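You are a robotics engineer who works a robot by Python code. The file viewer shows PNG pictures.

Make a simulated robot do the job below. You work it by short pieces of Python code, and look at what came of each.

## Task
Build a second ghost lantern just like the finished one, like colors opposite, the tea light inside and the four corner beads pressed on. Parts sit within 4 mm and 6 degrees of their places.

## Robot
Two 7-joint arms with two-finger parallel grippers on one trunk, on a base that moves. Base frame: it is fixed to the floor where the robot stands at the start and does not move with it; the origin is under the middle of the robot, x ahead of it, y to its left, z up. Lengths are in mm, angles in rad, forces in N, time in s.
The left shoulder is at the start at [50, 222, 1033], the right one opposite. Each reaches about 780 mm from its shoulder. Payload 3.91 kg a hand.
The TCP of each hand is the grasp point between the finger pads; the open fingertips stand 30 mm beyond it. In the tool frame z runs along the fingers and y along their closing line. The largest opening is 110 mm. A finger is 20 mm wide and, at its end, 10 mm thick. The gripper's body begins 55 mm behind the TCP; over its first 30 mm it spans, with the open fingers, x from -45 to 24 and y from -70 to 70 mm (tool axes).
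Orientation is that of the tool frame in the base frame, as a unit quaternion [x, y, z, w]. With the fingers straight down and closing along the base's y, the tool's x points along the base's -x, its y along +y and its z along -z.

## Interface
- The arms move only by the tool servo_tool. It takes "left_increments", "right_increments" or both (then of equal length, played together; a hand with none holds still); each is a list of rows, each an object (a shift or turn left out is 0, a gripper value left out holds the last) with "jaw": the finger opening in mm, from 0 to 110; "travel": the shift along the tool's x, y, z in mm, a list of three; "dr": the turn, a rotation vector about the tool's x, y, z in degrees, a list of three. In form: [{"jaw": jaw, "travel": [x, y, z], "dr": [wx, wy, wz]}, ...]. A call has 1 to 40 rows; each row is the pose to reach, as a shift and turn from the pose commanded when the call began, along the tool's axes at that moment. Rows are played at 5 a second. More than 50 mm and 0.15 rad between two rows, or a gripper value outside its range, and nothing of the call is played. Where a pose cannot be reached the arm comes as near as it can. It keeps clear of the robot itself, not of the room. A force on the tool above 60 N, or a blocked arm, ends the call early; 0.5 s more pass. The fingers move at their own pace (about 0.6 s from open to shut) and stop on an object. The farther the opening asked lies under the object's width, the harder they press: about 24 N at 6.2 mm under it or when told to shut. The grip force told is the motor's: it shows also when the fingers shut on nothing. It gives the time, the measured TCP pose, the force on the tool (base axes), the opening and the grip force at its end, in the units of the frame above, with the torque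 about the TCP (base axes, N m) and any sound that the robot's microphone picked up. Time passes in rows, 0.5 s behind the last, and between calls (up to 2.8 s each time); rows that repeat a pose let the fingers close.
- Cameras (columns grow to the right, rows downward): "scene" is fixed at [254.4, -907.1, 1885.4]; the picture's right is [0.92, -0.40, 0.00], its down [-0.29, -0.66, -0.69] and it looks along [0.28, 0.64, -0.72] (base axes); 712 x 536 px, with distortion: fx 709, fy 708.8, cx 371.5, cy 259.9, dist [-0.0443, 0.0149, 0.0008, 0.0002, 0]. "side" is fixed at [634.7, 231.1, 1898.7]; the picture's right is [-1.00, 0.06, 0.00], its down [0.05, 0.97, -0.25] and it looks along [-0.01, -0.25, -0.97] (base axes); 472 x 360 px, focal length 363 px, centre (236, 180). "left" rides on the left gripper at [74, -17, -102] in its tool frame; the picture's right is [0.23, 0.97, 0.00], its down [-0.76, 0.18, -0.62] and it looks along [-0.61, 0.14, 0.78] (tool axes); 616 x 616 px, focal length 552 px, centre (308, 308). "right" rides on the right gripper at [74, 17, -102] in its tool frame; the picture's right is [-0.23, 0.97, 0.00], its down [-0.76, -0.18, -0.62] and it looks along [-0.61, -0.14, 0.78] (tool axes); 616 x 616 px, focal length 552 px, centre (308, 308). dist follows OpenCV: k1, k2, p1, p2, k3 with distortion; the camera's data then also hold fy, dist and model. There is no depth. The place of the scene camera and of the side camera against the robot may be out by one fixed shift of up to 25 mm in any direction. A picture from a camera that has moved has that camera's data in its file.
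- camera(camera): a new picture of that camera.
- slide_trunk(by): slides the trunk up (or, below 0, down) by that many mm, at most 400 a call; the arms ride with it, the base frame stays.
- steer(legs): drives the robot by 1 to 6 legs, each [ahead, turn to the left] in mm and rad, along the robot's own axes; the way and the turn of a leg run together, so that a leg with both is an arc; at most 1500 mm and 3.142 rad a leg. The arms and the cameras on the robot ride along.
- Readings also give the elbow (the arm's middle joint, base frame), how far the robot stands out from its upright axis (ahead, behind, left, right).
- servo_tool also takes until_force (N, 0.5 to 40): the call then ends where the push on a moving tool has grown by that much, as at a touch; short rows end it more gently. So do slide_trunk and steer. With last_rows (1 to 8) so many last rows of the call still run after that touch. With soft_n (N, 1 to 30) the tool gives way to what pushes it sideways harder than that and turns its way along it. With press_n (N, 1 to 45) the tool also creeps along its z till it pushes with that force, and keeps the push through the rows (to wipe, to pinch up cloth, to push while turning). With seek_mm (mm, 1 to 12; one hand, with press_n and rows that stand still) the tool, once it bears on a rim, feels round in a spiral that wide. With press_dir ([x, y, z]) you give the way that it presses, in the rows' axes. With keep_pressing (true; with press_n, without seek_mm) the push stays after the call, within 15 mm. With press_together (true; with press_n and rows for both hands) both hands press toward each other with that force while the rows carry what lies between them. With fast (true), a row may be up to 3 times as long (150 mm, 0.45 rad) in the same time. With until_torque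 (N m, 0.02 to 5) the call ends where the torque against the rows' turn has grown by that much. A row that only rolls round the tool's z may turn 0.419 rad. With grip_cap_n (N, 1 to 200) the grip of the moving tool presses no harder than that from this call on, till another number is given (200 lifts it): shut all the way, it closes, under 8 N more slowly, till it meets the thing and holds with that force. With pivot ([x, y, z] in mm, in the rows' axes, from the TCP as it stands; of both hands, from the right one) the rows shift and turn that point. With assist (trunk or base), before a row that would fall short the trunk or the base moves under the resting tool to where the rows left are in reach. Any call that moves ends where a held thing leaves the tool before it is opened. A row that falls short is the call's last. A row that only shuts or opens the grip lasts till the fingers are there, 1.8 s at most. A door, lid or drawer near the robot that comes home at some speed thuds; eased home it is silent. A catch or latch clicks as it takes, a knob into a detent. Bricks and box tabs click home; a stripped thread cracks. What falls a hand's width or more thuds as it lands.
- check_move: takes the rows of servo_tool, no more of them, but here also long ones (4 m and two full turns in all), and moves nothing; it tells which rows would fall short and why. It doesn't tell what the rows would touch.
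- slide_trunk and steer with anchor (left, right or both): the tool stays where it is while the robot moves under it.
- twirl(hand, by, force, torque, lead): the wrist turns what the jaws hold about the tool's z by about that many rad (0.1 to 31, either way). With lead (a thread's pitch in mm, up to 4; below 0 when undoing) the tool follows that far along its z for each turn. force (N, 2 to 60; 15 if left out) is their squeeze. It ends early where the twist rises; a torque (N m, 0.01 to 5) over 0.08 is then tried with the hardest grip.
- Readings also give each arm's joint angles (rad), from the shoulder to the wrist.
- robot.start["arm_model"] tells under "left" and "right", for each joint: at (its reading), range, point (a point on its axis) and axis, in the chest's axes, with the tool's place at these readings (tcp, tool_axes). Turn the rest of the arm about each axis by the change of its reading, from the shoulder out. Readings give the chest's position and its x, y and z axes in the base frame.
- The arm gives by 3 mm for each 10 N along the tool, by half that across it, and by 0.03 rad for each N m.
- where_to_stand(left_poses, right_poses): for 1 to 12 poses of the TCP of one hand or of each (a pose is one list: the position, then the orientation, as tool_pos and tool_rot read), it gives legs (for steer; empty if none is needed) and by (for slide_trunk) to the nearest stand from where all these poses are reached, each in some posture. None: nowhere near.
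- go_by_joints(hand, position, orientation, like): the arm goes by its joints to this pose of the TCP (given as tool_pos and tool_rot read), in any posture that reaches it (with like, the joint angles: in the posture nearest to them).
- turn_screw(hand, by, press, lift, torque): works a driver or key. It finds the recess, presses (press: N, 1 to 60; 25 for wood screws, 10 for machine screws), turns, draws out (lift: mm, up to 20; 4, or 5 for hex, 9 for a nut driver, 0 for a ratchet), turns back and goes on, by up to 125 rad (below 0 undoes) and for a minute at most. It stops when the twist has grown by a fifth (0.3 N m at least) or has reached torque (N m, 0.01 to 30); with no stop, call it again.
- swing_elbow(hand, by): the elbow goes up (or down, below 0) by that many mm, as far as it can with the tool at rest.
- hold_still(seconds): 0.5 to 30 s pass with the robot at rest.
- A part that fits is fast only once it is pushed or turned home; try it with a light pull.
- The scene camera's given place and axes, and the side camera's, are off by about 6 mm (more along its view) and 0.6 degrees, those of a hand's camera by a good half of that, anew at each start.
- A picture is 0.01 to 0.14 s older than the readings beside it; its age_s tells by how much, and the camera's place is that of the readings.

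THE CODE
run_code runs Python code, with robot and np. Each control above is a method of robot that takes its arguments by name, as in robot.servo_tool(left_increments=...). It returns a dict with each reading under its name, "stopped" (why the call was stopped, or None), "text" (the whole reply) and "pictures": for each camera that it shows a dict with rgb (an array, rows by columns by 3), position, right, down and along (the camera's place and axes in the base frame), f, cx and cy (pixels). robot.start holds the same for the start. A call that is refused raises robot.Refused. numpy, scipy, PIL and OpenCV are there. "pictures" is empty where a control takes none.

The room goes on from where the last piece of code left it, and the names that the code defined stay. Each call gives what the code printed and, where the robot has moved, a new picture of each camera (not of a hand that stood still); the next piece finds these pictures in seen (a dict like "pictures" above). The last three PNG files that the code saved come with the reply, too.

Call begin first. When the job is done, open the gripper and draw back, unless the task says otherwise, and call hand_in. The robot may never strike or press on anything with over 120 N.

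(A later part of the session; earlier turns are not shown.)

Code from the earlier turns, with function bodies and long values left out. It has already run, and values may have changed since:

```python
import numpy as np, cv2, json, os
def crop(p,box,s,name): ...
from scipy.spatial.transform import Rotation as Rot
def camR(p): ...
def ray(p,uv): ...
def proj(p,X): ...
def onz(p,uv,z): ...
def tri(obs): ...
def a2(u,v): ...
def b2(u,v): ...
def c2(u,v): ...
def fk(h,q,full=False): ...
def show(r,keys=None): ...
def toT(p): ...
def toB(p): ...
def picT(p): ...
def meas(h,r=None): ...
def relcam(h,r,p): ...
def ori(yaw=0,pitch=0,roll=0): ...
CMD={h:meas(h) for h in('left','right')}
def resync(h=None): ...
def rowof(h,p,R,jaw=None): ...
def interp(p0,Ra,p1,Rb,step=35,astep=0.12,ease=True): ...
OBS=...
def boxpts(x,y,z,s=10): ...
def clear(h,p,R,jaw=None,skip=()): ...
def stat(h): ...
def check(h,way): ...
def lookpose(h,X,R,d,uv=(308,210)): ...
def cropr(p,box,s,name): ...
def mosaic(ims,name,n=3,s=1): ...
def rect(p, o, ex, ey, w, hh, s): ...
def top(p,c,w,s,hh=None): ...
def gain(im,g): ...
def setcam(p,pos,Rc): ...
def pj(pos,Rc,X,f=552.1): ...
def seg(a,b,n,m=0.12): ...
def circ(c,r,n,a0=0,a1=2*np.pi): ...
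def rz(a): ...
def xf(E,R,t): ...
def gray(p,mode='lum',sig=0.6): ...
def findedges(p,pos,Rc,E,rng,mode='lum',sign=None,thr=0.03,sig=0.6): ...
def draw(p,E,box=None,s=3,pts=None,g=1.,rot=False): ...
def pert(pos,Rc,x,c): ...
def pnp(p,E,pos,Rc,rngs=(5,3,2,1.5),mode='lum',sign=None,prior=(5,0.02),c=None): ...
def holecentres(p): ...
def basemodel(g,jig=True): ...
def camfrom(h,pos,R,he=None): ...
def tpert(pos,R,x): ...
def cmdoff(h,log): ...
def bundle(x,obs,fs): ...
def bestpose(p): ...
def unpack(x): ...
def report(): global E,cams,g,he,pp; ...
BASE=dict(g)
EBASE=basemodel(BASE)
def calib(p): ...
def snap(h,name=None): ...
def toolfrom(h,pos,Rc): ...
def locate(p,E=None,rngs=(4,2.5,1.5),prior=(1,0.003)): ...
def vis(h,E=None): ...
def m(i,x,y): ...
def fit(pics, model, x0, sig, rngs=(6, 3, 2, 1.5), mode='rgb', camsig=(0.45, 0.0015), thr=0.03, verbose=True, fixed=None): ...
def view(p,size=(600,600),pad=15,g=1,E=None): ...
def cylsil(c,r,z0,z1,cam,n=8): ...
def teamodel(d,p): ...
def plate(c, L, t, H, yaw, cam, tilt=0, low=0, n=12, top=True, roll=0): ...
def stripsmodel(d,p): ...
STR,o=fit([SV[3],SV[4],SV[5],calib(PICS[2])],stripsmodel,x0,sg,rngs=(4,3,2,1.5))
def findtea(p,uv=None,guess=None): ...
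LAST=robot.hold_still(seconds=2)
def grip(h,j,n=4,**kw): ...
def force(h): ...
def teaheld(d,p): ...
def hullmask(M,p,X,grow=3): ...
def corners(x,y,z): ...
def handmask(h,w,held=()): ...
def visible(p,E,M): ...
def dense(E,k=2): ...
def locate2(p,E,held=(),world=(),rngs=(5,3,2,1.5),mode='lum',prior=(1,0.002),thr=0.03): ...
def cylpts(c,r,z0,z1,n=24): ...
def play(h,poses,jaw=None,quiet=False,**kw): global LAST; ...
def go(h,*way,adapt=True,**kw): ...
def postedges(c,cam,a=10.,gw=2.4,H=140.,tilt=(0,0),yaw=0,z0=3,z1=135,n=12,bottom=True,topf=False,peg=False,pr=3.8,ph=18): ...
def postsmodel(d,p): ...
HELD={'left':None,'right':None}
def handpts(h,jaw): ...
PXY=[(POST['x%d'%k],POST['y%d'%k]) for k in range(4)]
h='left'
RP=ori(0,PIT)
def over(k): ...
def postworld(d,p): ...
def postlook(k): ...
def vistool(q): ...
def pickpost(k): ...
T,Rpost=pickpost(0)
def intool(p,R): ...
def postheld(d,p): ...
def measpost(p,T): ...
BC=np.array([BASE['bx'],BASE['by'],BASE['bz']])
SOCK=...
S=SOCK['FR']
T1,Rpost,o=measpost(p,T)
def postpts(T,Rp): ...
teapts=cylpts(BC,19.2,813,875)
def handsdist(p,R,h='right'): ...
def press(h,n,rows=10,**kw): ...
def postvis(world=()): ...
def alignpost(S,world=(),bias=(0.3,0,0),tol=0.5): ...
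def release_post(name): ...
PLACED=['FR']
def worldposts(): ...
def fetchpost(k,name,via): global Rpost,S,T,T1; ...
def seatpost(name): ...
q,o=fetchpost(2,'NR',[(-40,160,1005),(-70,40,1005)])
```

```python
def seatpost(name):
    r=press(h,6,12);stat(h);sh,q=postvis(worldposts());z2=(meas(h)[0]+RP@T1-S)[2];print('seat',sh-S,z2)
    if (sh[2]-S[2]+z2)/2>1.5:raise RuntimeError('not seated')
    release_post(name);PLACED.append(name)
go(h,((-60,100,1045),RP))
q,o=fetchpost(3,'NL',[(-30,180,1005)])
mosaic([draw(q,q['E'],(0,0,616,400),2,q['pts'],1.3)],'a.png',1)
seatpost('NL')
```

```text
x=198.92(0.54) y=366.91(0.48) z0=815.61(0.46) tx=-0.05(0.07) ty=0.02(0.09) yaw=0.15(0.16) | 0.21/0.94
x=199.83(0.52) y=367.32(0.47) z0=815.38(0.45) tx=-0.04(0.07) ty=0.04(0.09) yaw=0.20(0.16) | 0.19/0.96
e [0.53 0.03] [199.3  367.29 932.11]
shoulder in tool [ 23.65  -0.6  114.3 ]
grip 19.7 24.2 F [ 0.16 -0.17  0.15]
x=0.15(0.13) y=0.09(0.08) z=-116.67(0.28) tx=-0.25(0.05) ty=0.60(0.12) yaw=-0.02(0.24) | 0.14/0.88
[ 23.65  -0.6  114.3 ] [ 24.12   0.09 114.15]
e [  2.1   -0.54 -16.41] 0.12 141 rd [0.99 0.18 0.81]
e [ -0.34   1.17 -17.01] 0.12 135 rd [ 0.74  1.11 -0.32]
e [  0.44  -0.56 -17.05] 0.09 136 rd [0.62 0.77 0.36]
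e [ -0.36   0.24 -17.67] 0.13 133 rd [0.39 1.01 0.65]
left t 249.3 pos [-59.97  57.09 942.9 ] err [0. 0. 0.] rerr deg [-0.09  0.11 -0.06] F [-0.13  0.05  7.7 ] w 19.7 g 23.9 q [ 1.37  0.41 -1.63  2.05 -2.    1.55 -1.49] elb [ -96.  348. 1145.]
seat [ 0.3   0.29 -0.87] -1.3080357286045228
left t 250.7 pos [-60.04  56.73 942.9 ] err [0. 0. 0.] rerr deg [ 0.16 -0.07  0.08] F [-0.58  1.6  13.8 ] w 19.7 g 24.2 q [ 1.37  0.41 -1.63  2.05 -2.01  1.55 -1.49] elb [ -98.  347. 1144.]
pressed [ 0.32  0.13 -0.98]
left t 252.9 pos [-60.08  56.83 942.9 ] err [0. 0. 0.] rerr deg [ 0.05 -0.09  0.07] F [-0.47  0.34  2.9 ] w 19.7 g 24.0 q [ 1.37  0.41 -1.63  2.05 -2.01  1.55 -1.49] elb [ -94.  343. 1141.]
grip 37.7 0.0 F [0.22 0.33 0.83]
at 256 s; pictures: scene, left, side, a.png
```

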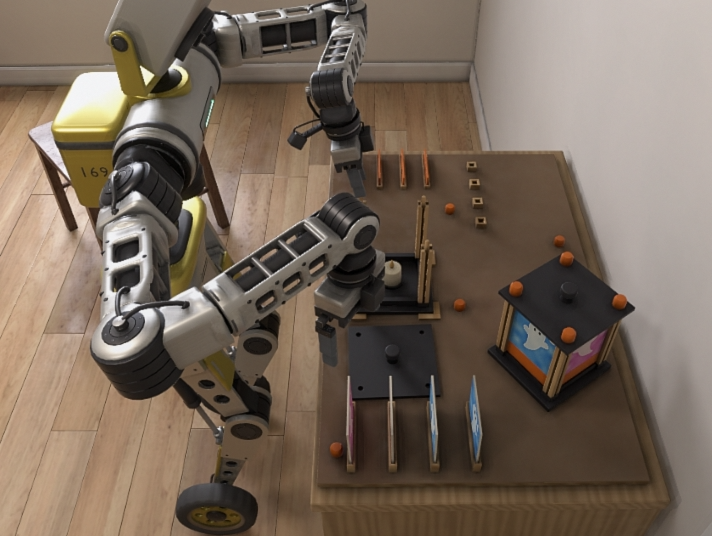

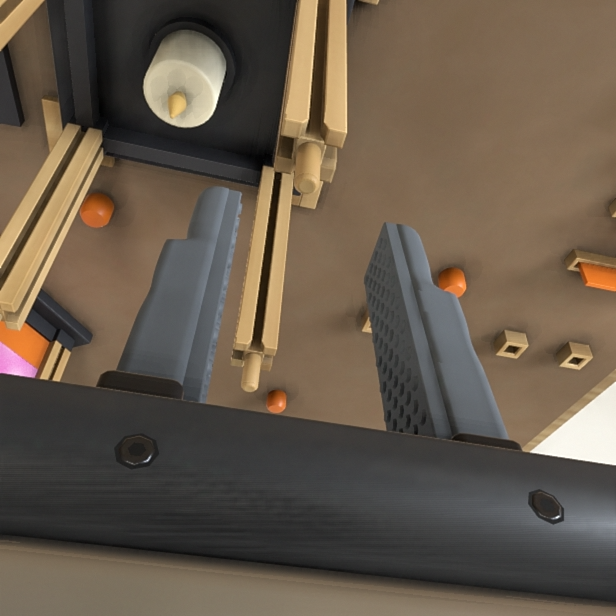

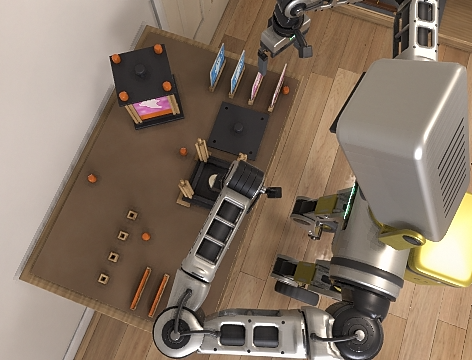

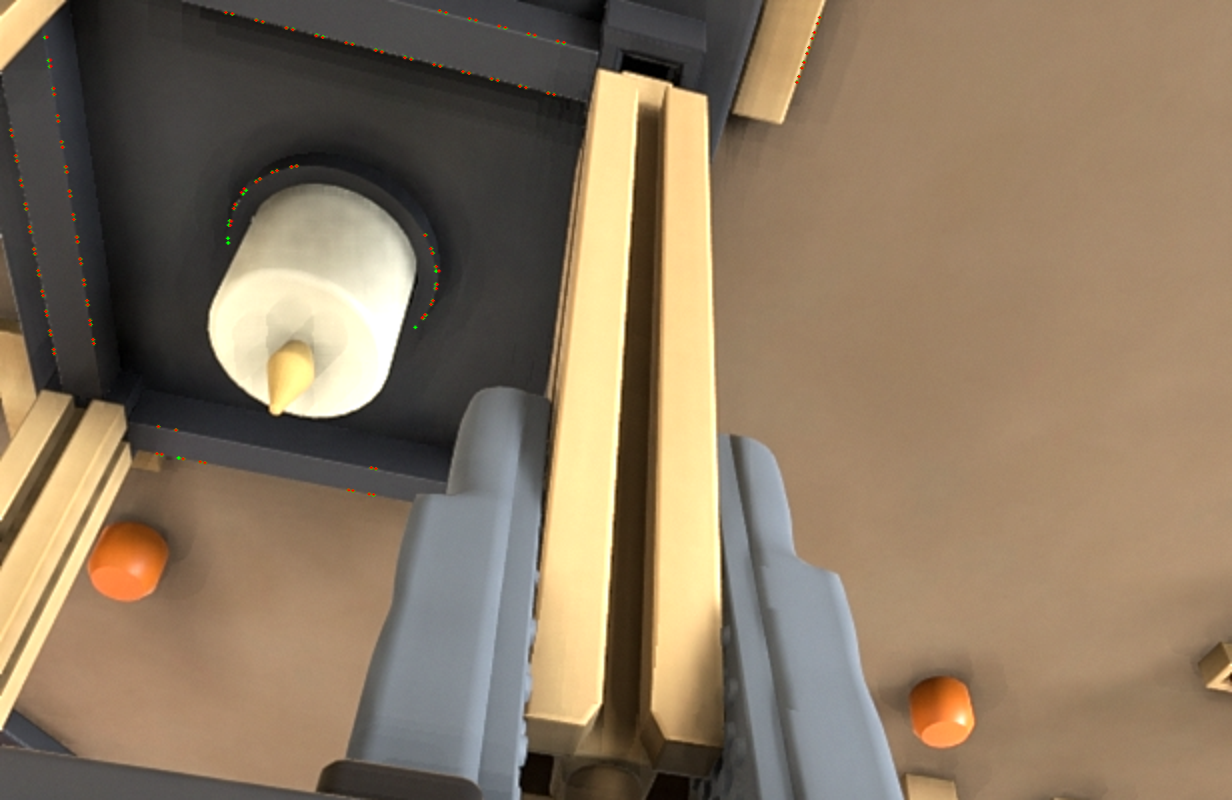

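```python
PV=[]
go(h,((-70,100,1080),RP),jaw=110)
for X,yaw,pit,d in [((0,-3,915),-40,18,390),((0,-3,915),15,5,400),((0,-3,930),75,-12,380)]:
    w=lookpose(h,X,ori(yaw,pit),d,(295,195))
    try:
        go(h,w,hold=1,margin=20);stat(h);PV.append(snap(h))
    except RuntimeError as e:print(yaw,pit,w[0],e)
NM=['FR','FL','NR','NL']
def placedmodel(d,p,base=True):
    if 'Ek' not in p:p['Ek']={}
    out=[]
    for n in NM:
        E=postedges(SOCK[n]+[d['x'+n],d['y'+n],d['z'+n]],p['position'],9.97,2.27,139.6,yaw=d['a'+n],topf=True,peg=True,pr=3.9,ph=18,n=10,tilt=(d['tx'+n],d['ty'+n]))
        if n not in p['Ek']:
            M=handmask(p['h'],p['w']);dist=np.linalg.norm(SOCK[n][:2]-p['position'][:2])
            for o in NM:
                if o!=n and np.linalg.norm(SOCK[o][:2]-p['position'][:2])<dist:hullmask(M,p,postpts(SOCK[o],np.eye(3)))
            p['Ek'][n]=visible(p,E,M)
        out.append(E[p['Ek'][n]])
    if 'Eb' not in p:
        M=handmask(p['h'],p['w'])
        for X in worldposts()+[teapts]:hullmask(M,p,X)
        p['Eb']=EBASE[visible(p,EBASE,M)]
    return np.vstack(out+[p['Eb']])
x0={};sg={}
for n in NM:
    for k,s_ in(('x',.3),('y',.3),('z',1.5),('tx',1),('ty',1),('a',.7)):x0[k+n]=0;sg[k+n]=s_
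PP,o=fit(PV,placedmodel,x0,sg,rngs=(4,2.5,1.5),verbose=False)
for n in NM:print(n,np.array([PP[k+n] for k in('x','y','z','tx','ty','a')]),'top off',Rot.from_euler('xy',(PP['tx'+n],PP['ty'+n]),degrees=True).apply([0,0,140])[:2]+[PP['x'+n],PP['y'+n]])
mosaic([view(p,(600,700)) for p in o],'a.png',3)
```

```text
left t 258.4 pos [-142.19   93.56 1118.2 ] err [-1.36 -1.89  0.5 ] rerr deg [ 0.17 -0.2   0.01] F [-0.49  0.12 -0.9 ] w 110.0 g 0.1 q [ 1.64  0.62 -1.17  2.45 -1.49  1.68 -2.01] elb [-117.  403. 1224.]
left t 261.0 pos [-119.68  -49.77 1158.2 ] err [-0.92  0.27 -0.78] rerr deg [ 0.14 -0.1   0.09] F [-0.54  0.75 -0.2 ] w 110.0 g 0.0 q [ 1.9   0.01 -1.37  1.74 -1.29  1.75 -1.09] elb [ -92.  227. 1301.]
left t 263.7 pos [   2.29  -49.67 1181.7 ] err [ 0.67 -0.14  0.25] rerr deg [ 0.09  0.1  -0.  ] F [-0.32 -0.03  0.1 ] w 110.0 g 0.1 q [ 1.85  0.08 -1.39  1.31 -1.23  1.65 -0.53] elb [ -83.  248. 1288.]
Traceback (most recent call last):
  File "code43", line 29, in <module>
    PP,o=fit(PV,placedmodel,x0,sg,rngs=(4,2.5,1.5),verbose=False)
         ~~~^^^^^^^^^^^^^^^^^^^^^^^^^^^^^^^^^^^^^^^^^^^^^^^^^^^^^
  File "code21", line 19, in fit
    s=least_squares(f,x,max_nfev=25);x=s.x
  File "code21", line 16, in f
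    e=((pj(*c,model(d,p)[ok,:3])-q[ok])*nn[ok]).sum(1)/fs
              ~~~~~^^^^^
  File "code43", line 20, in placedmodel
    out.append(E[p['Ek'][n]])
               ~^^^^^^^^^^^^
IndexError: boolean index did not match indexed array along axis 0; size of axis is 106 but size of corresponding boolean axis is 78
at 264 s; pictures: scene, left, side
```

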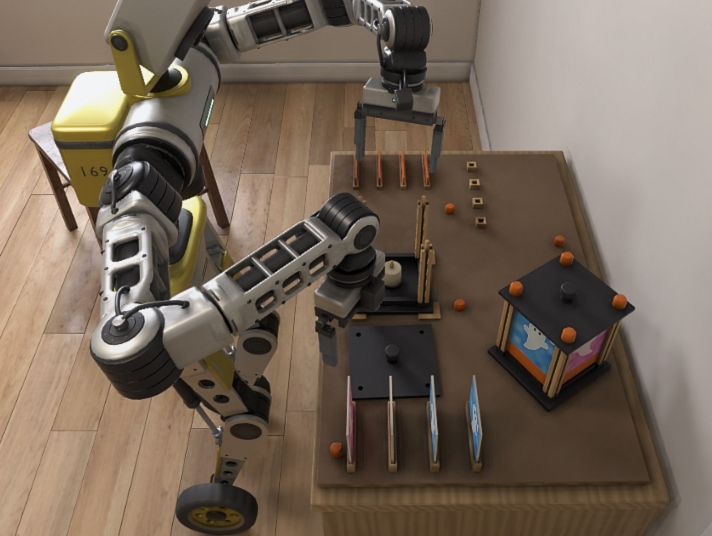

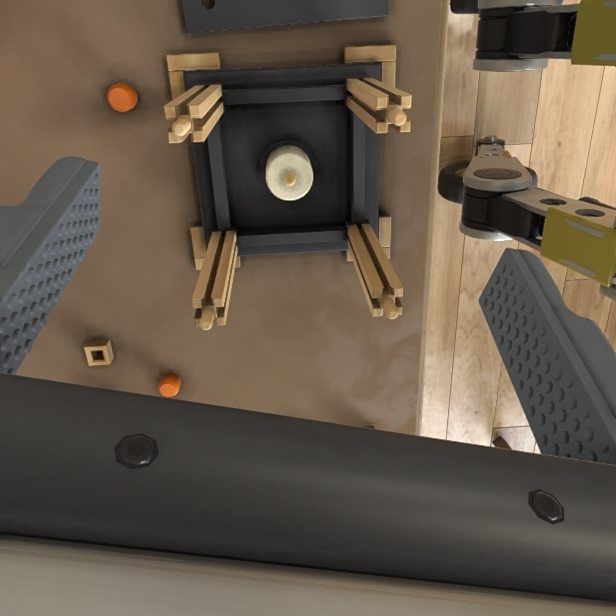

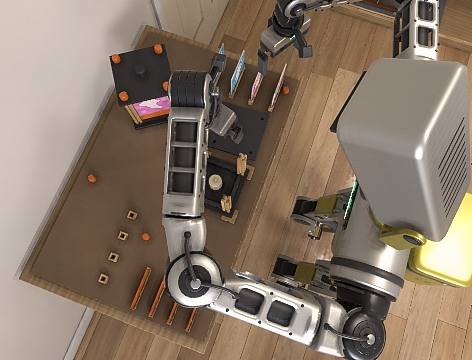

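```python
def placedmodel(d,p):
    if 'El' not in p:
        p['El']={}
        for n in NM:
            E=postedges(SOCK[n],p['position'],9.97,2.27,139.6,topf=True,peg=True,pr=3.9,ph=18,n=10)
            M=handmask(p['h'],p['w'],p.get('held',()));dist=np.linalg.norm(SOCK[n][:2]-p['position'][:2])
            for o in NM:
                if o!=n and np.linalg.norm(SOCK[o][:2]-p['position'][:2])<dist:hullmask(M,p,postpts(SOCK[o],np.eye(3)))
            p['El'][n]=xf(E[visible(p,E,M)],np.eye(3),-SOCK[n])
        M=handmask(p['h'],p['w'],p.get('held',()))
        for X in worldposts()+[teapts]:hullmask(M,p,X)
        p['Eb']=EBASE[visible(p,EBASE,M)]
    out=[xf(p['El'][n],Rot.from_euler('xy',(d['tx'+n],d['ty'+n]),degrees=True).as_matrix()@rz(d['a'+n]),SOCK[n]+[d['x'+n],d['y'+n],d['z'+n]]) for n in NM]
    return np.vstack(out+[p['Eb']])
PP0=dict(x0);PSG=dict(sg)
PP,o=fit(PV,placedmodel,PP0,PSG,rngs=(4,2.5,1.5),verbose=False)
def postreport(PP):
    for n in NM:print(n,np.array([PP[k+n] for k in('x','y','z','tx','ty','a')]),'top off',Rot.from_euler('xy',(PP['tx'+n],PP['ty'+n]),degrees=True).apply([0,0,140])[:2]+[PP['x'+n],PP['y'+n]])
postreport(PP)
mosaic([view(p,(600,700)) for p in o],'a.png',3)
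crop(PV[2],(150,60,430,340),4,'b.png')
```

```text
FR [-0.46 -0.25  0.06 -0.05  0.1  -0.21] top off [-0.23 -0.12]
FL [-0.18 -0.43  0.   -0.19  0.09  0.14] top off [0.03 0.04]
NR [-0.2   0.27  0.17 -0.01 -0.02 -0.17] top off [-0.24  0.3 ]
NL [ 0.13 -0.    0.22 -0.18  0.01  0.27] top off [0.15 0.44]
at 264 s; pictures: a.png, b.png
```

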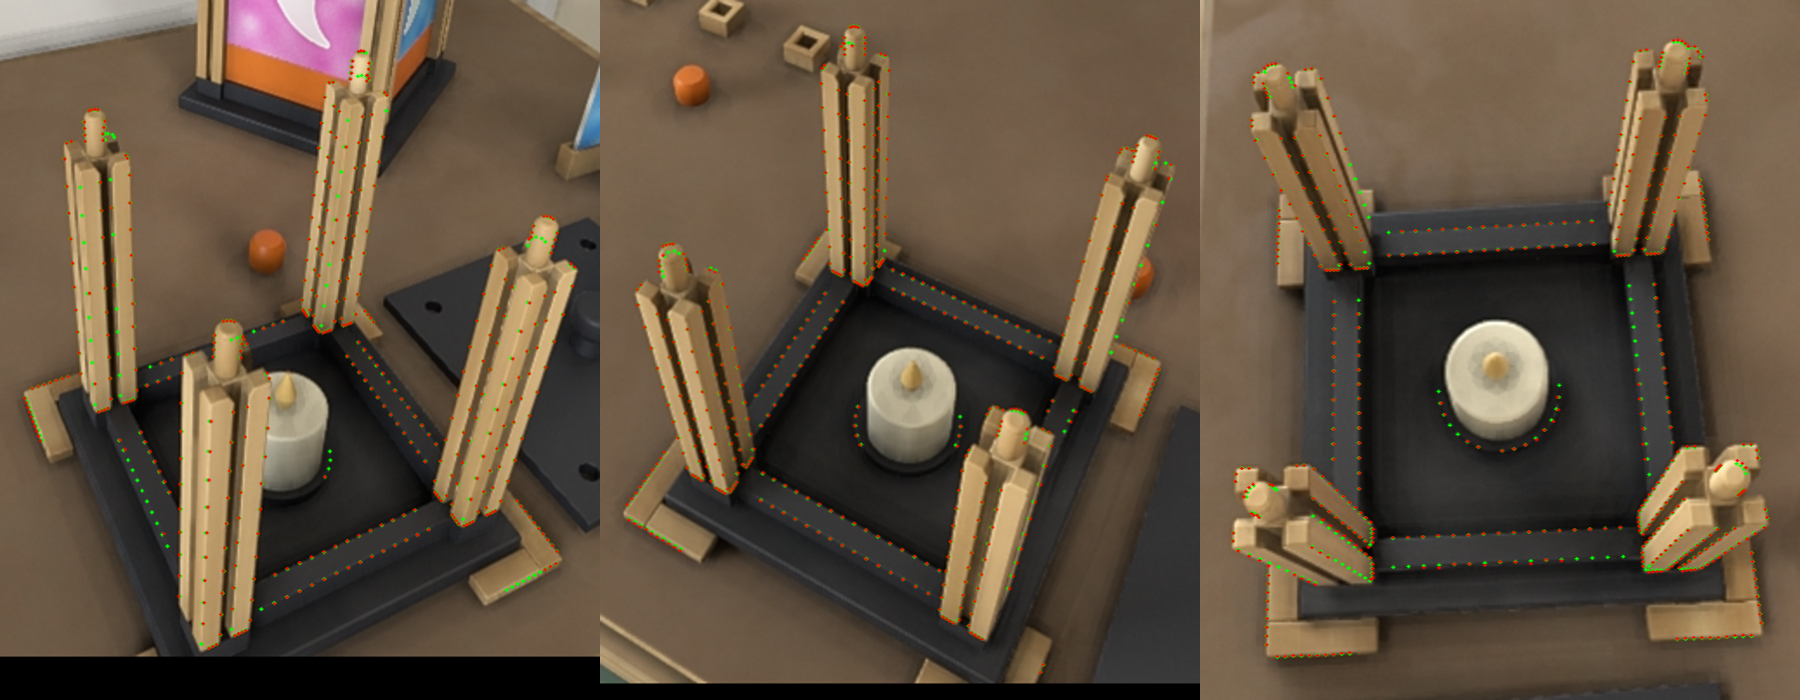

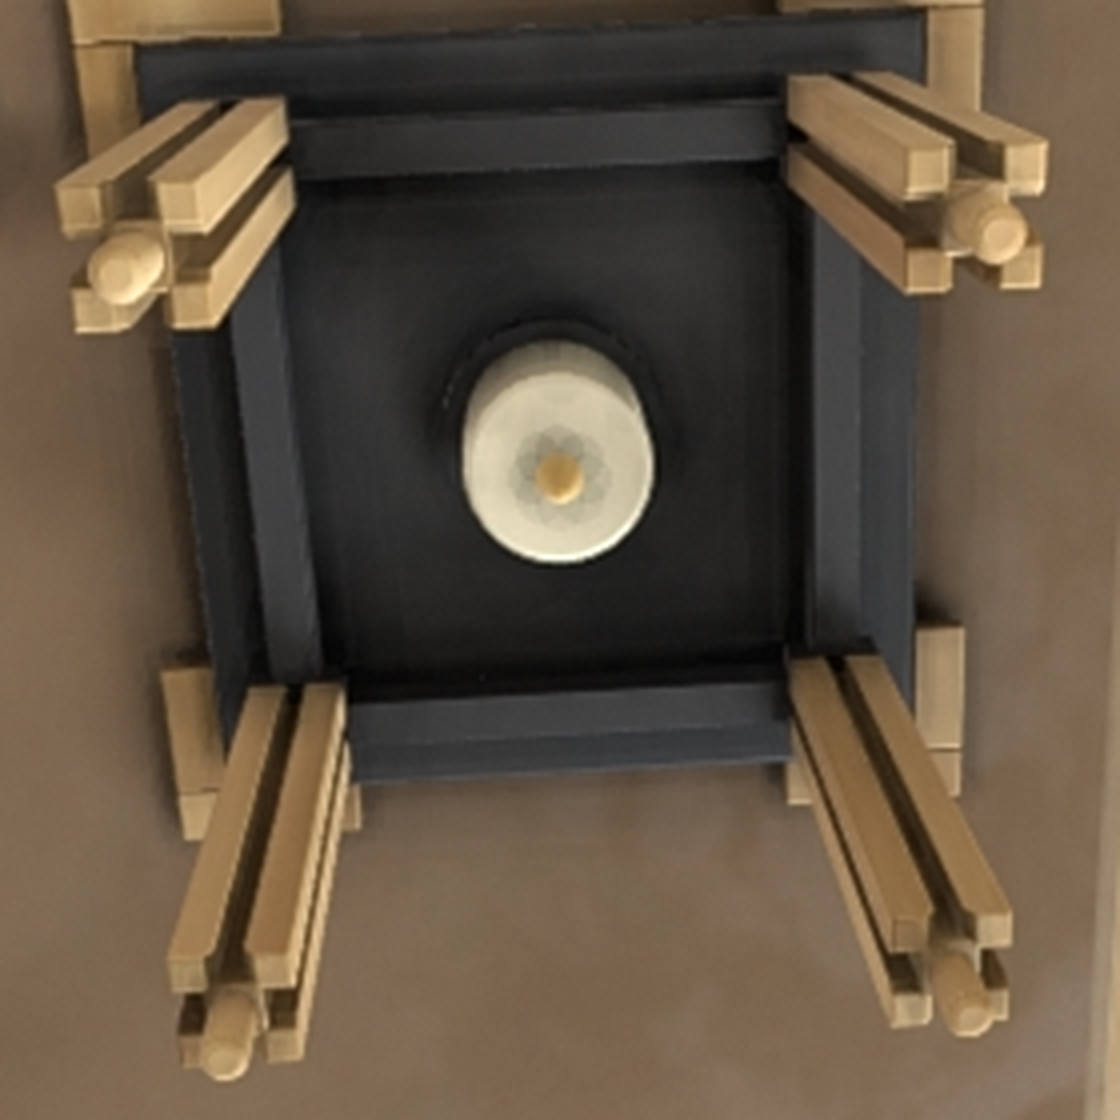

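```python
WALL={'N':(BC+[-60,0,0],90),'F':(BC+[60,0,0],90),'L':(BC+[0,60,0],0),'R':(BC+[0,-60,0],0)}
for dep in(8,10,12):
    print(dep,[(sh,clear('left',WALL['F'][0]+[0,0,60-dep]+ori(90,0)@[sh,0,0],ori(90,0),12,skip=('base',))) for sh in(4,8,11,14,17)])
OBS['strips']=((6.5,353.9),(90,62),812,0)
SXY=[(STR['x%d'%k],STR['y%d'%k]) for k in range(4)]
for k in range(4):OBS['strip%d'%k]=(SXY[k],(2,54.3),831.5,0)
for k in range(4):OBS['hold%d'%k]=(PXY[k],(11,11),816,0)
for n,(c,yw) in WALL.items():
    for y in(yw,yw+180):
        R=ori(y,0);print(n,y,check('left',[(c+[0,0,220],ori(90,0)),(c+[0,0,220],ori((y+90)/2,0)),(c+[0,0,220],R),(c+[0,0,48]+R@[11,0,0],R)])[:150])
```

```text
8 [(4, (7.6, 'pegFR')), (8, (9.7, 'pegFR')), (11, (10.0, 'pegFR')), (14, (8.0, 'pegFR')), (17, (5.0, 'pegFR'))]
10 [(4, (6.3, 'pegFR')), (8, (7.8, 'pegFR')), (11, (8.2, 'pegFR')), (14, (8.0, 'pegFR')), (17, (5.0, 'pegFR'))]
12 [(4, (5.5, 'pegFR')), (8, (6.1, 'pegFR')), (11, (6.4, 'pegFR')), (14, (6.5, 'pegFR')), (17, (5.0, 'pegFR'))]
N 90 every row is in reach
N 270 left hand would fall short: row 3, 4 (row 3: joint 7 at its end (1 is at the shoulder); short by 1.0 mm and 0.105 rad; another posture of the arm reac
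F 90 every row is in reach
F 270 left hand would fall short: row 3, 4 (row 3: joint 7 at its end (1 is at the shoulder); short by 0.0 mm and 0.559 rad; another posture of the arm reac
L 0 every row is in reach
L 180 every row is in reach
R 0 every row is in reach
R 180 every row is in reach
at 264 s; pictures: scene, side
```

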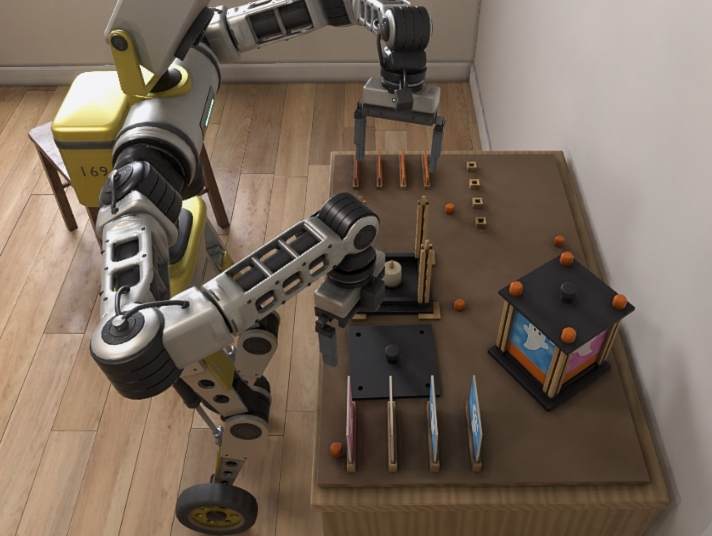

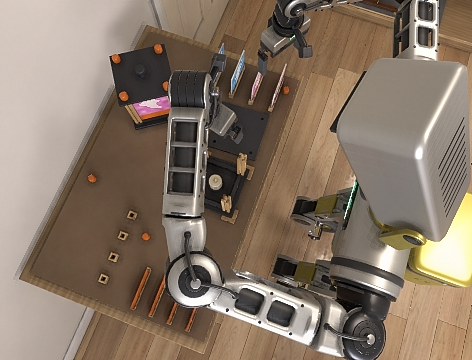

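```python
RS=ori(90,0);SH=10.;DEP=11.
def stripworld(d,p):
    if 'El' not in p:
        E=plate(np.array([d['x'],d['y'],d['z']]),108.4,3.76,14,0,p['position'],n=30)
        E=np.vstack([E,seg((d['x']-1.88,d['y']-54.2,d['z']),(d['x']+1.88,d['y']-54.2,d['z']),6,0.25)])
        p['El']=xf(E[visible(p,E,handmask(p['h'],p['w']))],np.eye(3),-np.array([d['x'],d['y'],d['z']]))
    return xf(p['El'],rz(d['a']),np.array([d['x'],d['y'],d['z']]))
def striplook(k):
    p=snap(h);d,o=fit([p],stripworld,dict(x=SXY[k][0],y=SXY[k][1],z=831.4,a=0.08),dict(x=3,y=3,z=.3,a=.3),rngs=(6,4,2,1.5));return d,o[0]
def overstrip(k):
    x,y=SXY[k];g=np.array([x,y-SH,831.4+30-DEP])
    go(h,((x,y-SH,max(CMD[h][0][2]-60,1040)),RS),(g+[0,0,22],RS),jaw=22,hold=1)
    d,q=striplook(k);tp,tR=vistool(q);e=np.array([d['x'],d['y']-SH])-tp[:2];print(e)
    if np.abs(e).max()>3.5:raise RuntimeError('strip not where expected')
    go(h,(np.r_[CMD[h][0][:2]+0.6*e,g[2]],RS),hold=1,margin=3,step=12,adapt=False)
    for it in range(5):
        d,q=striplook(k);tp,tR=vistool(q);e=np.array([d['x'],d['y']-SH,g[2]])-tp;print('e',e)
        if abs(e[0])<0.55 and abs(e[1])<1.5 and abs(e[2])<1.1:break
        play(h,[(CMD[h][0]+0.8*e,CMD[h][1])]*2)
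    return (np.array([d['x'],d['y'],d['z']])-tp)@tR,q
T,q=overstrip(0);print(T);stat(h)
mosaic([view(q,(600,900),30)],'a.png',1)
```

```text
x=-76.98(0.45) y=353.85(0.45) z=831.28(0.27) a=0.11(0.10) | 0.16/0.97
[ 0.02 -0.12]
x=-76.15(0.45) y=354.25(0.47) z=831.31(0.30) a=0.41(0.10) | 0.34/0.83
e [ 1.41 -0.19  0.4 ]
x=-76.91(0.45) y=353.93(0.47) z=831.34(0.30) a=0.42(0.10) | 0.25/0.74
e [-0.67 -0.2  -0.48]
x=-76.56(0.45) y=353.92(0.47) z=831.33(0.30) a=0.44(0.10) | 0.23/0.71
e [-0.94  1.16 -0.25]
x=-76.34(0.45) y=354.88(0.47) z=831.30(0.30) a=0.37(0.10) | 0.46/0.92
e [ 0.04  0.23 -0.78]
[-10.21  -0.08  19.89]
left t 271.0 pos [-75.77 344.41 851.  ] err [ 0.84 -0.03  0.86] rerr deg [0.06 0.1  0.12] F [0.09 0.8  0.4 ] w 22.1 g 0.0 q [ 1.27  1.25 -1.81  2.   -1.9   1.14 -0.74] elb [-265.  521. 1168.]
at 271 s; pictures: scene, left, side, a.png
```

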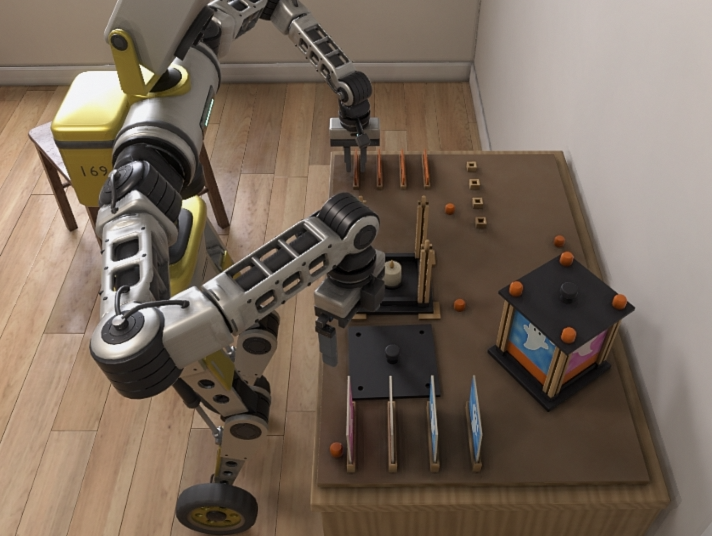

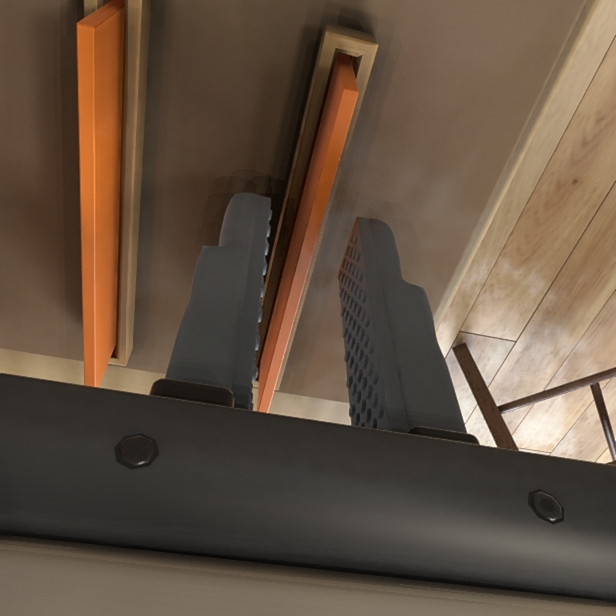

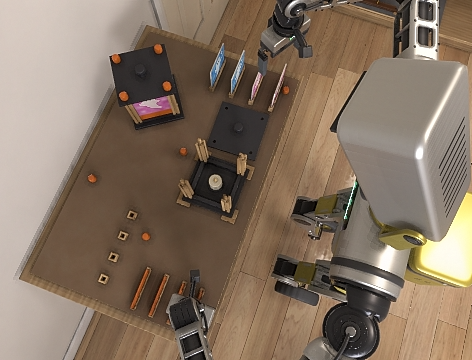

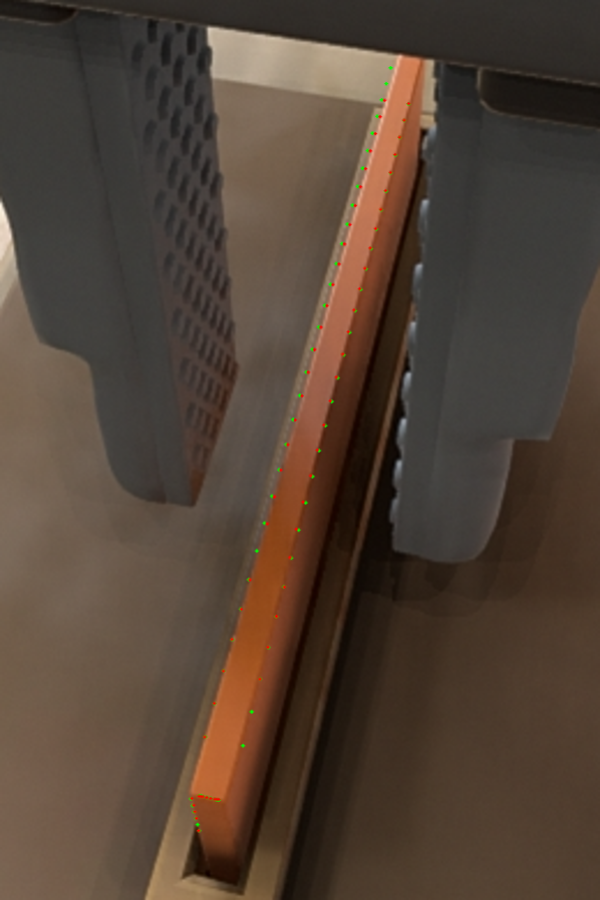

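```python
def liftout(dz,uf=8):
    p0,Rc=CMD[h];r=play(h,interp(p0,Rc,p0+[0,0,dz],Rc,5),until_force=uf)
    if r['stopped']:raise RuntimeError('lift stopped')
grip(h,0);stat(h)
OBS.pop('strip0');liftout(25)
def platepts(T,H,L=108.4,t=3.6):return corners((-L/2,L/2),(-t/2,t/2),(0,H))+T
HELD[h]=boxpts((-54.2,54.2),(-1.8,1.8),(0,30),6)+T
c,yw=WALL['N'];R=ori(yw,0)
def abovewall(c,R,T,H,zb):return c*[1,1,0]+[0,0,zb]-R@(T+[0,0,H])
p0=CMD[h][0]
go(h,((p0[0],p0[1]-20,1060),RS),(abovewall(c,R,T,30,1005),R),hold=1,margin=6)
stat(h);p=snap(h)
crop(p,(150,0,500,300),3.4,'a.png')
```

```text
grip 2.7 24.2 F [ 0.06 -0.05  0.26]
left t 272.2 pos [-75.77 344.41 851.  ] err [ 0.84 -0.03  0.86] rerr deg [0.06 0.1  0.12] F [-0.75  0.22 -1.  ] w 2.7 g 24.2 q [ 1.27  1.25 -1.81  2.   -1.9   1.14 -0.74] elb [-265.  521. 1168.]
left t 277.8 pos [ -59.88  -12.7  1052.9 ] err [ 0.67  0.54 -1.39] rerr deg [0.13 0.03 0.1 ] F [-0.18 -0.84 -0.1 ] w 2.7 g 24.0 q [ 1.7   0.17 -1.56  1.75 -1.44  1.58  0.01] elb [ -76.  275. 1234.]
at 278 s; pictures: scene, left, side, a.png
```

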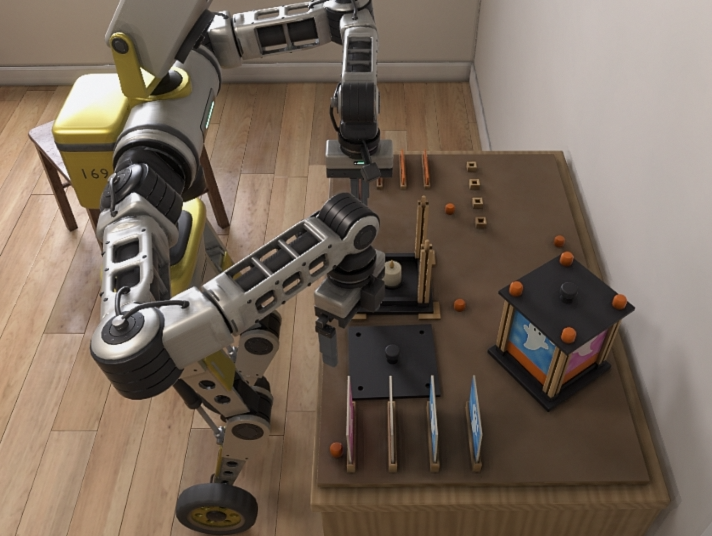

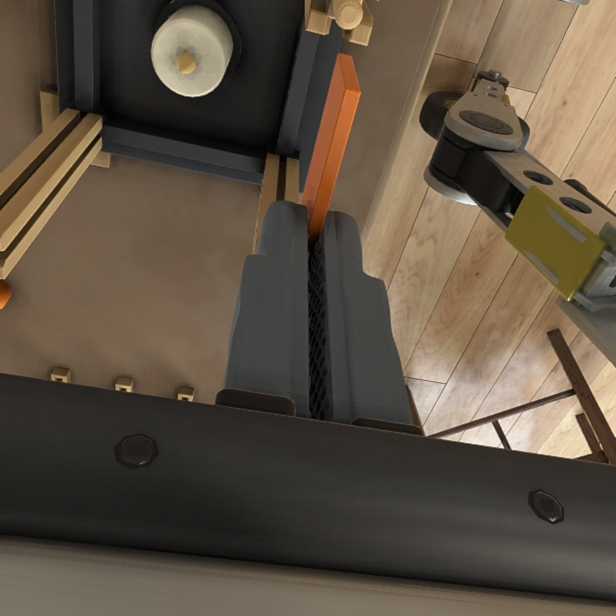

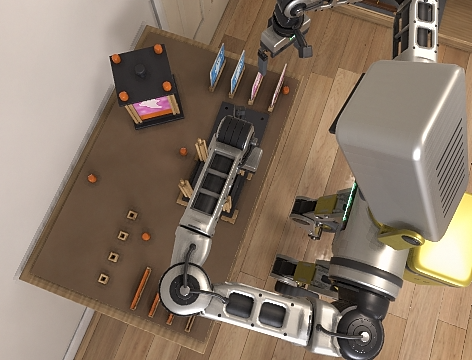

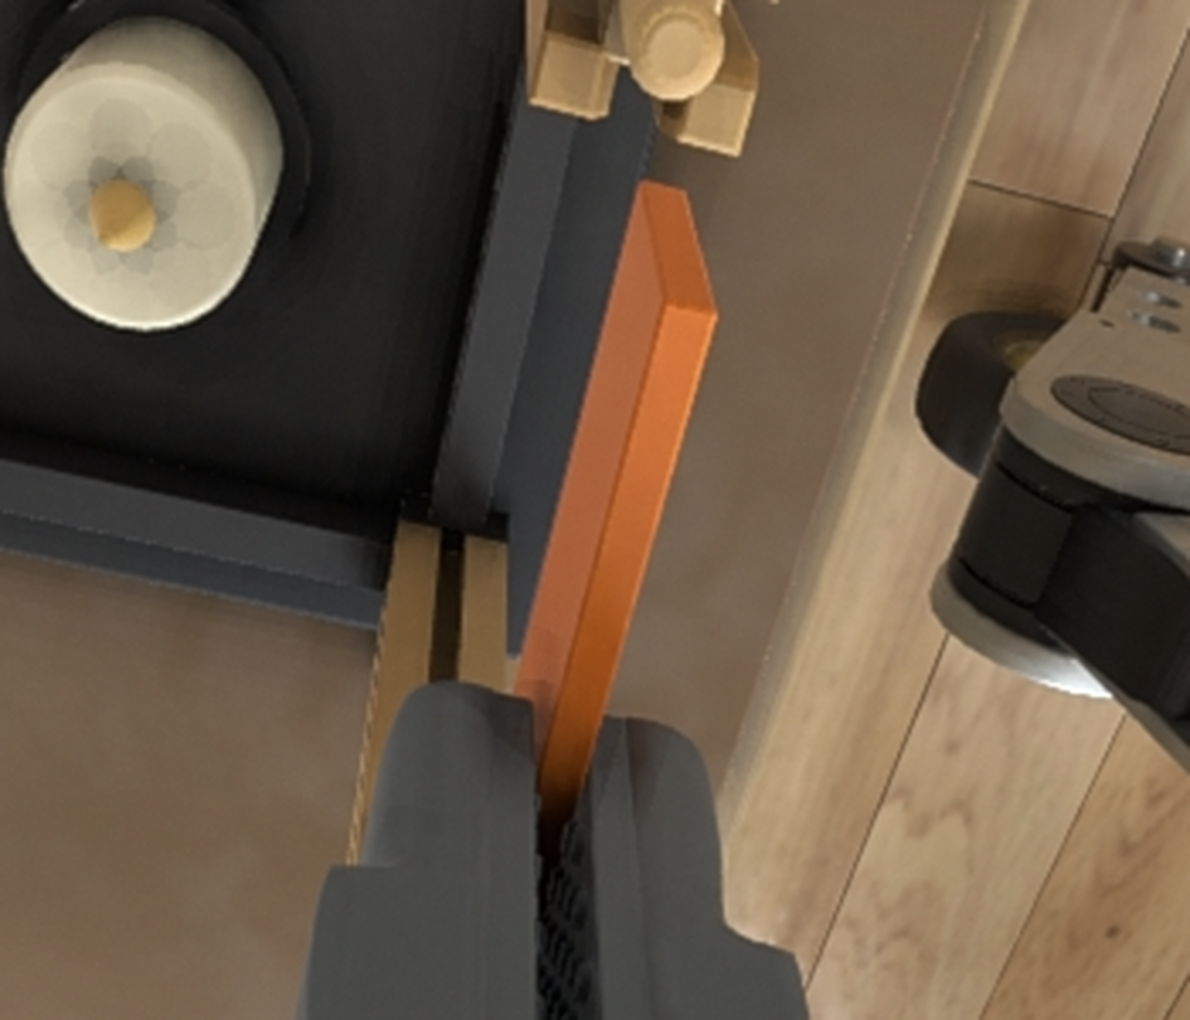

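```python
def plateheld(d,p):
    L,t,H=d['L']/2,d['t']/2,d['H'];s=-1 if p['h']=='left' else 1
    E=np.vstack([seg((L,t,0),(-L,t,0),40,0.02),seg((L,-t,0),(-L,-t,0),40,0.02),seg((L,s*t,H),(-L,s*t,H),40,0.02),
       seg((L,t,0),(L,-t,0),6,0.22),seg((L,t,H),(L,-t,H),6,0.25),seg((L,t,0),(L,t,H),10),seg((L,-t,0),(L,-t,H),10)])
    E=xf(E,Rot.from_euler('xyz',(d['rx'],d['ry'],d['rz']),degrees=True).as_matrix(),np.array([d['x'],d['y'],d['z']]))
    if 'vm' not in p:p['vm']=visible(p,E,handmask(p['h'],max(p['w'],3.)))
    return E[p['vm']]
def measplate(p,T,H,L=108.4,t=3.5,free={}):
    q=intool(p,np.eye(3))
    d,o=fit([q],plateheld,dict(x=T[0],y=0.05,z=T[2],rx=0,ry=0,rz=0,L=L,t=t,H=H),dict(dict(x=1,y=.5,z=.4,rx=.4,ry=.6,rz=.4,t=.3),**free),camsig=(0.01,1e-5),rngs=(5,3,2,1.5))
    return np.array([d['x'],d['y'],d['z']]),Rot.from_euler('xyz',(d['rx'],d['ry'],d['rz']),degrees=True).as_matrix(),o[0]
def posttop(n,cam):
    c=SOCK[n];H=139.7;a=9.97;Es=[]
    for k in range(4):
        for s in(1,-1):Es.append(xf(seg((a,s*4.5,H),(a,s*a,H),4,0.2),rz(90*k),0))
    cl=cam-c;an=np.arctan2(cl[1],cl[0]);Es.append(circ((0,0,H+16.7),3.9,10,an+np.pi-1.2,an+np.pi+1.4))
    E=np.vstack(Es)
    return xf(E,np.eye(3),c)
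def frameedges(p,extra=(),zmin=3):
    # visible edges of base and posts in this picture
    M0=handmask(p['h'],p['w'],p.get('held',()));cam=p['position'];out=[]
    for X in extra:hullmask(M0,p,X)
    for n in NM:
        M=M0.copy();dist=np.linalg.norm(SOCK[n][:2]-cam[:2])
        for o in NM:
            if o!=n and np.linalg.norm(SOCK[o][:2]-cam[:2])<dist:hullmask(M,p,postpts(SOCK[o],np.eye(3)))
        E=postedges(SOCK[n],cam,9.97,2.27,139.6,n=12,z0=zmin,bottom=zmin<5);out.append(E[visible(p,E,M)])
        E=posttop(n,cam);ok=visible(p,E,M);Mp=np.zeros_like(M);hullmask(Mp,p,cylpts(SOCK[n],3.9,967,985),2)
        ok[:32]&=visible(p,E[:32],Mp);out.append(np.vstack([E[ok]]*2))
    M=M0.copy()
    for X in worldposts()+[teapts]:hullmask(M,p,X)
    out.append(EBASE[visible(p,EBASE,M)])
    return np.vstack(out)
def framevis(held,extra=()):
    p=snap(h);p['held']=held;E=frameedges(p,extra)
    c,e,res,xx=pnp(p['raw'],E,p['position'],camR(p),rngs=(6,3.5,2,1.5),prior=(1,0.002),c=p['best'][0],mode='rgb')
    q=setcam(p,*c);q['E']=E;q['pts']=e[0][e[2]];q['vis']=toolfrom(h,*c);q['res']=res;return q
T1,Rpl,o=measplate(p,T,30,free=dict(H=1))
q=framevis([platepts(T1,30)]);tp,tR=q['vis'];print(q['res'],len(q['E']),q['best'][0]-tp,np.degrees(Rot.from_matrix(q['best'][1]@tR.T).as_rotvec()))
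print('bottom centre',tp+tR@(T1+Rpl@[0,0,30])-c)
mosaic([view(o,(600,800),20),draw(q,q['E'],(0,0,400,400),2,q['pts'],1.3)[:, :600],draw(q,q['E'],(290,0,410,160),5,q['pts'],1.3)],'a.png',3)
```

```text
x=-10.12(0.13) y=0.10(0.11) z=19.86(0.39) rx=0.07(0.18) ry=0.42(0.30) rz=0.07(0.12) t=3.71(0.05) H=30.42(0.77) | 0.07/0.97
0.2001654472076763 264 [-0.44  0.32  0.07] [-0.07 -0.14 -0.06]
bottom centre [  0.5    0.3  175.43]
at 278 s; pictures: a.png
```

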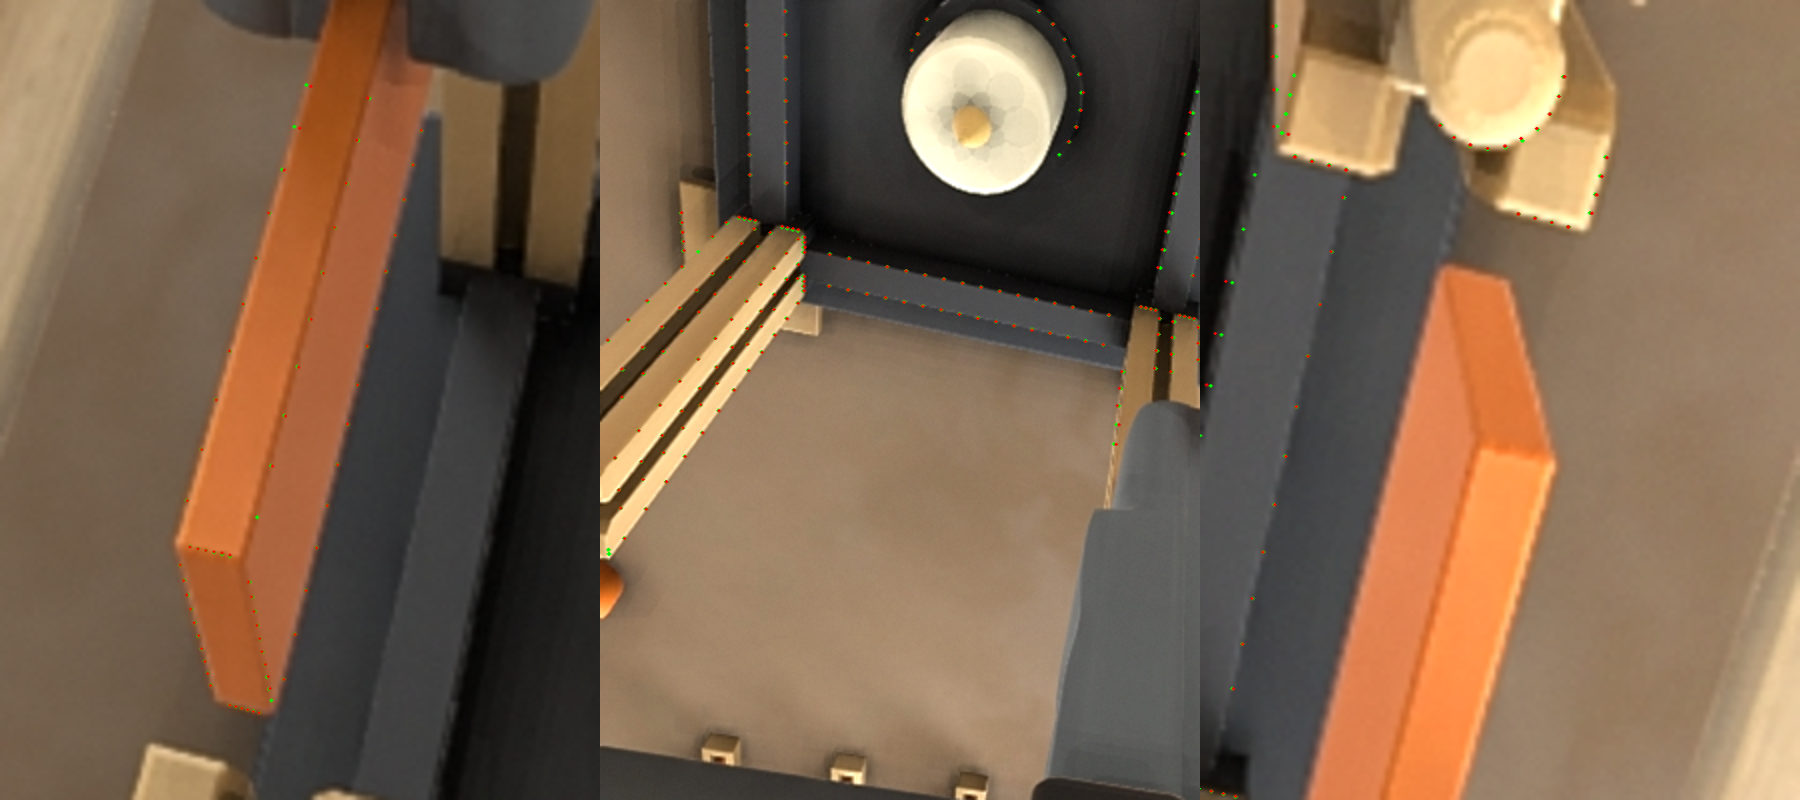

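```python
def platevis(H,extra=()):
    q=framevis([platepts(T1,H)],extra);tp,tR=q['vis'];Rw=tR@Rpl
    b=tp+tR@(T1+Rpl@[0,0,H])
    ax=Rw[:,0];yaw=(np.degrees(np.arctan2(ax[1],ax[0]))-BASE['ba']+45)%90-45
    return b,yaw,q
def alignplate(c,H,tol=(0.45,0.6),extra=(),n=8):
    ax=np.abs(CMD[h][1][:2,0]).round()
    for it in range(n):
        b,yaw,q=platevis(H,extra);e=c-b;al=e[:2]@ax;ac=e[:2]@ax[::-1]
        print('  e along %.2f across %.2f z %.1f yaw %.2f res %.2f n %d'%(al,ac,b[2],yaw,q['res'],len(q['E'])),q['best'][0]-q['vis'][0])
        if abs(al)<tol[0] and abs(ac)<tol[1] and abs(yaw)<0.35:break
        dd=0.8*(ax*al*(abs(al)>=tol[0]*.7)+ax[::-1]*ac*(abs(ac)>=tol[1]*.7))
        play(h,[(CMD[h][0]+np.r_[dd,0],rz(-yaw*0.8*(abs(yaw)>0.25))@CMD[h][1])]*2)
    return b,q
def dz(d,step=8,**kw):
    p0,Rc=CMD[h];return play(h,interp(p0,Rc,p0+[0,0,d],Rc,step)+[(p0+[0,0,d],Rc)],**kw)
b,yaw,q=platevis(30);dz(990-b[2])
b,q=alignplate(c,30,(0.7,1.2));dz(972-b[2],5,until_force=2.5)
b,q=alignplate(c,30)
mosaic([draw(q,q['E'],(270,0,430,200),5,q['pts'],1.3)],'a.png',1)
```

```text
e along 0.62 across 0.26 z 991.5 yaw 0.00 res 0.18 n 247 [-1.14  0.15  0.35]
  e along 0.52 across -1.09 z 972.2 yaw -0.01 res 0.18 n 239 [-0.61  0.39  0.69]
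  e along 0.53 across 0.59 z 972.1 yaw -0.03 res 0.19 n 228 [-0.27 -0.01  0.24]
  e along 0.53 across 0.61 z 972.2 yaw -0.02 res 0.18 n 228 [-0.16  0.12  0.14]
  e along -0.47 across 0.62 z 972.3 yaw -0.02 res 0.17 n 231 [-0.63  0.28  0.18]
  e along -0.51 across -0.47 z 972.2 yaw 0.00 res 0.20 n 238 [-0.71  0.76  0.51]
  e along 0.51 across -0.44 z 971.1 yaw -0.02 res 0.17 n 232 [-0.86  0.12  0.71]
  e along 0.59 across 0.56 z 971.0 yaw -0.03 res 0.19 n 230 [-0.25  1.02  0.86]
  e along -0.43 across -0.39 z 971.2 yaw -0.02 res 0.16 n 239 [-0.36  0.77  1.46]
at 284 s; pictures: scene, left, side, a.png
```

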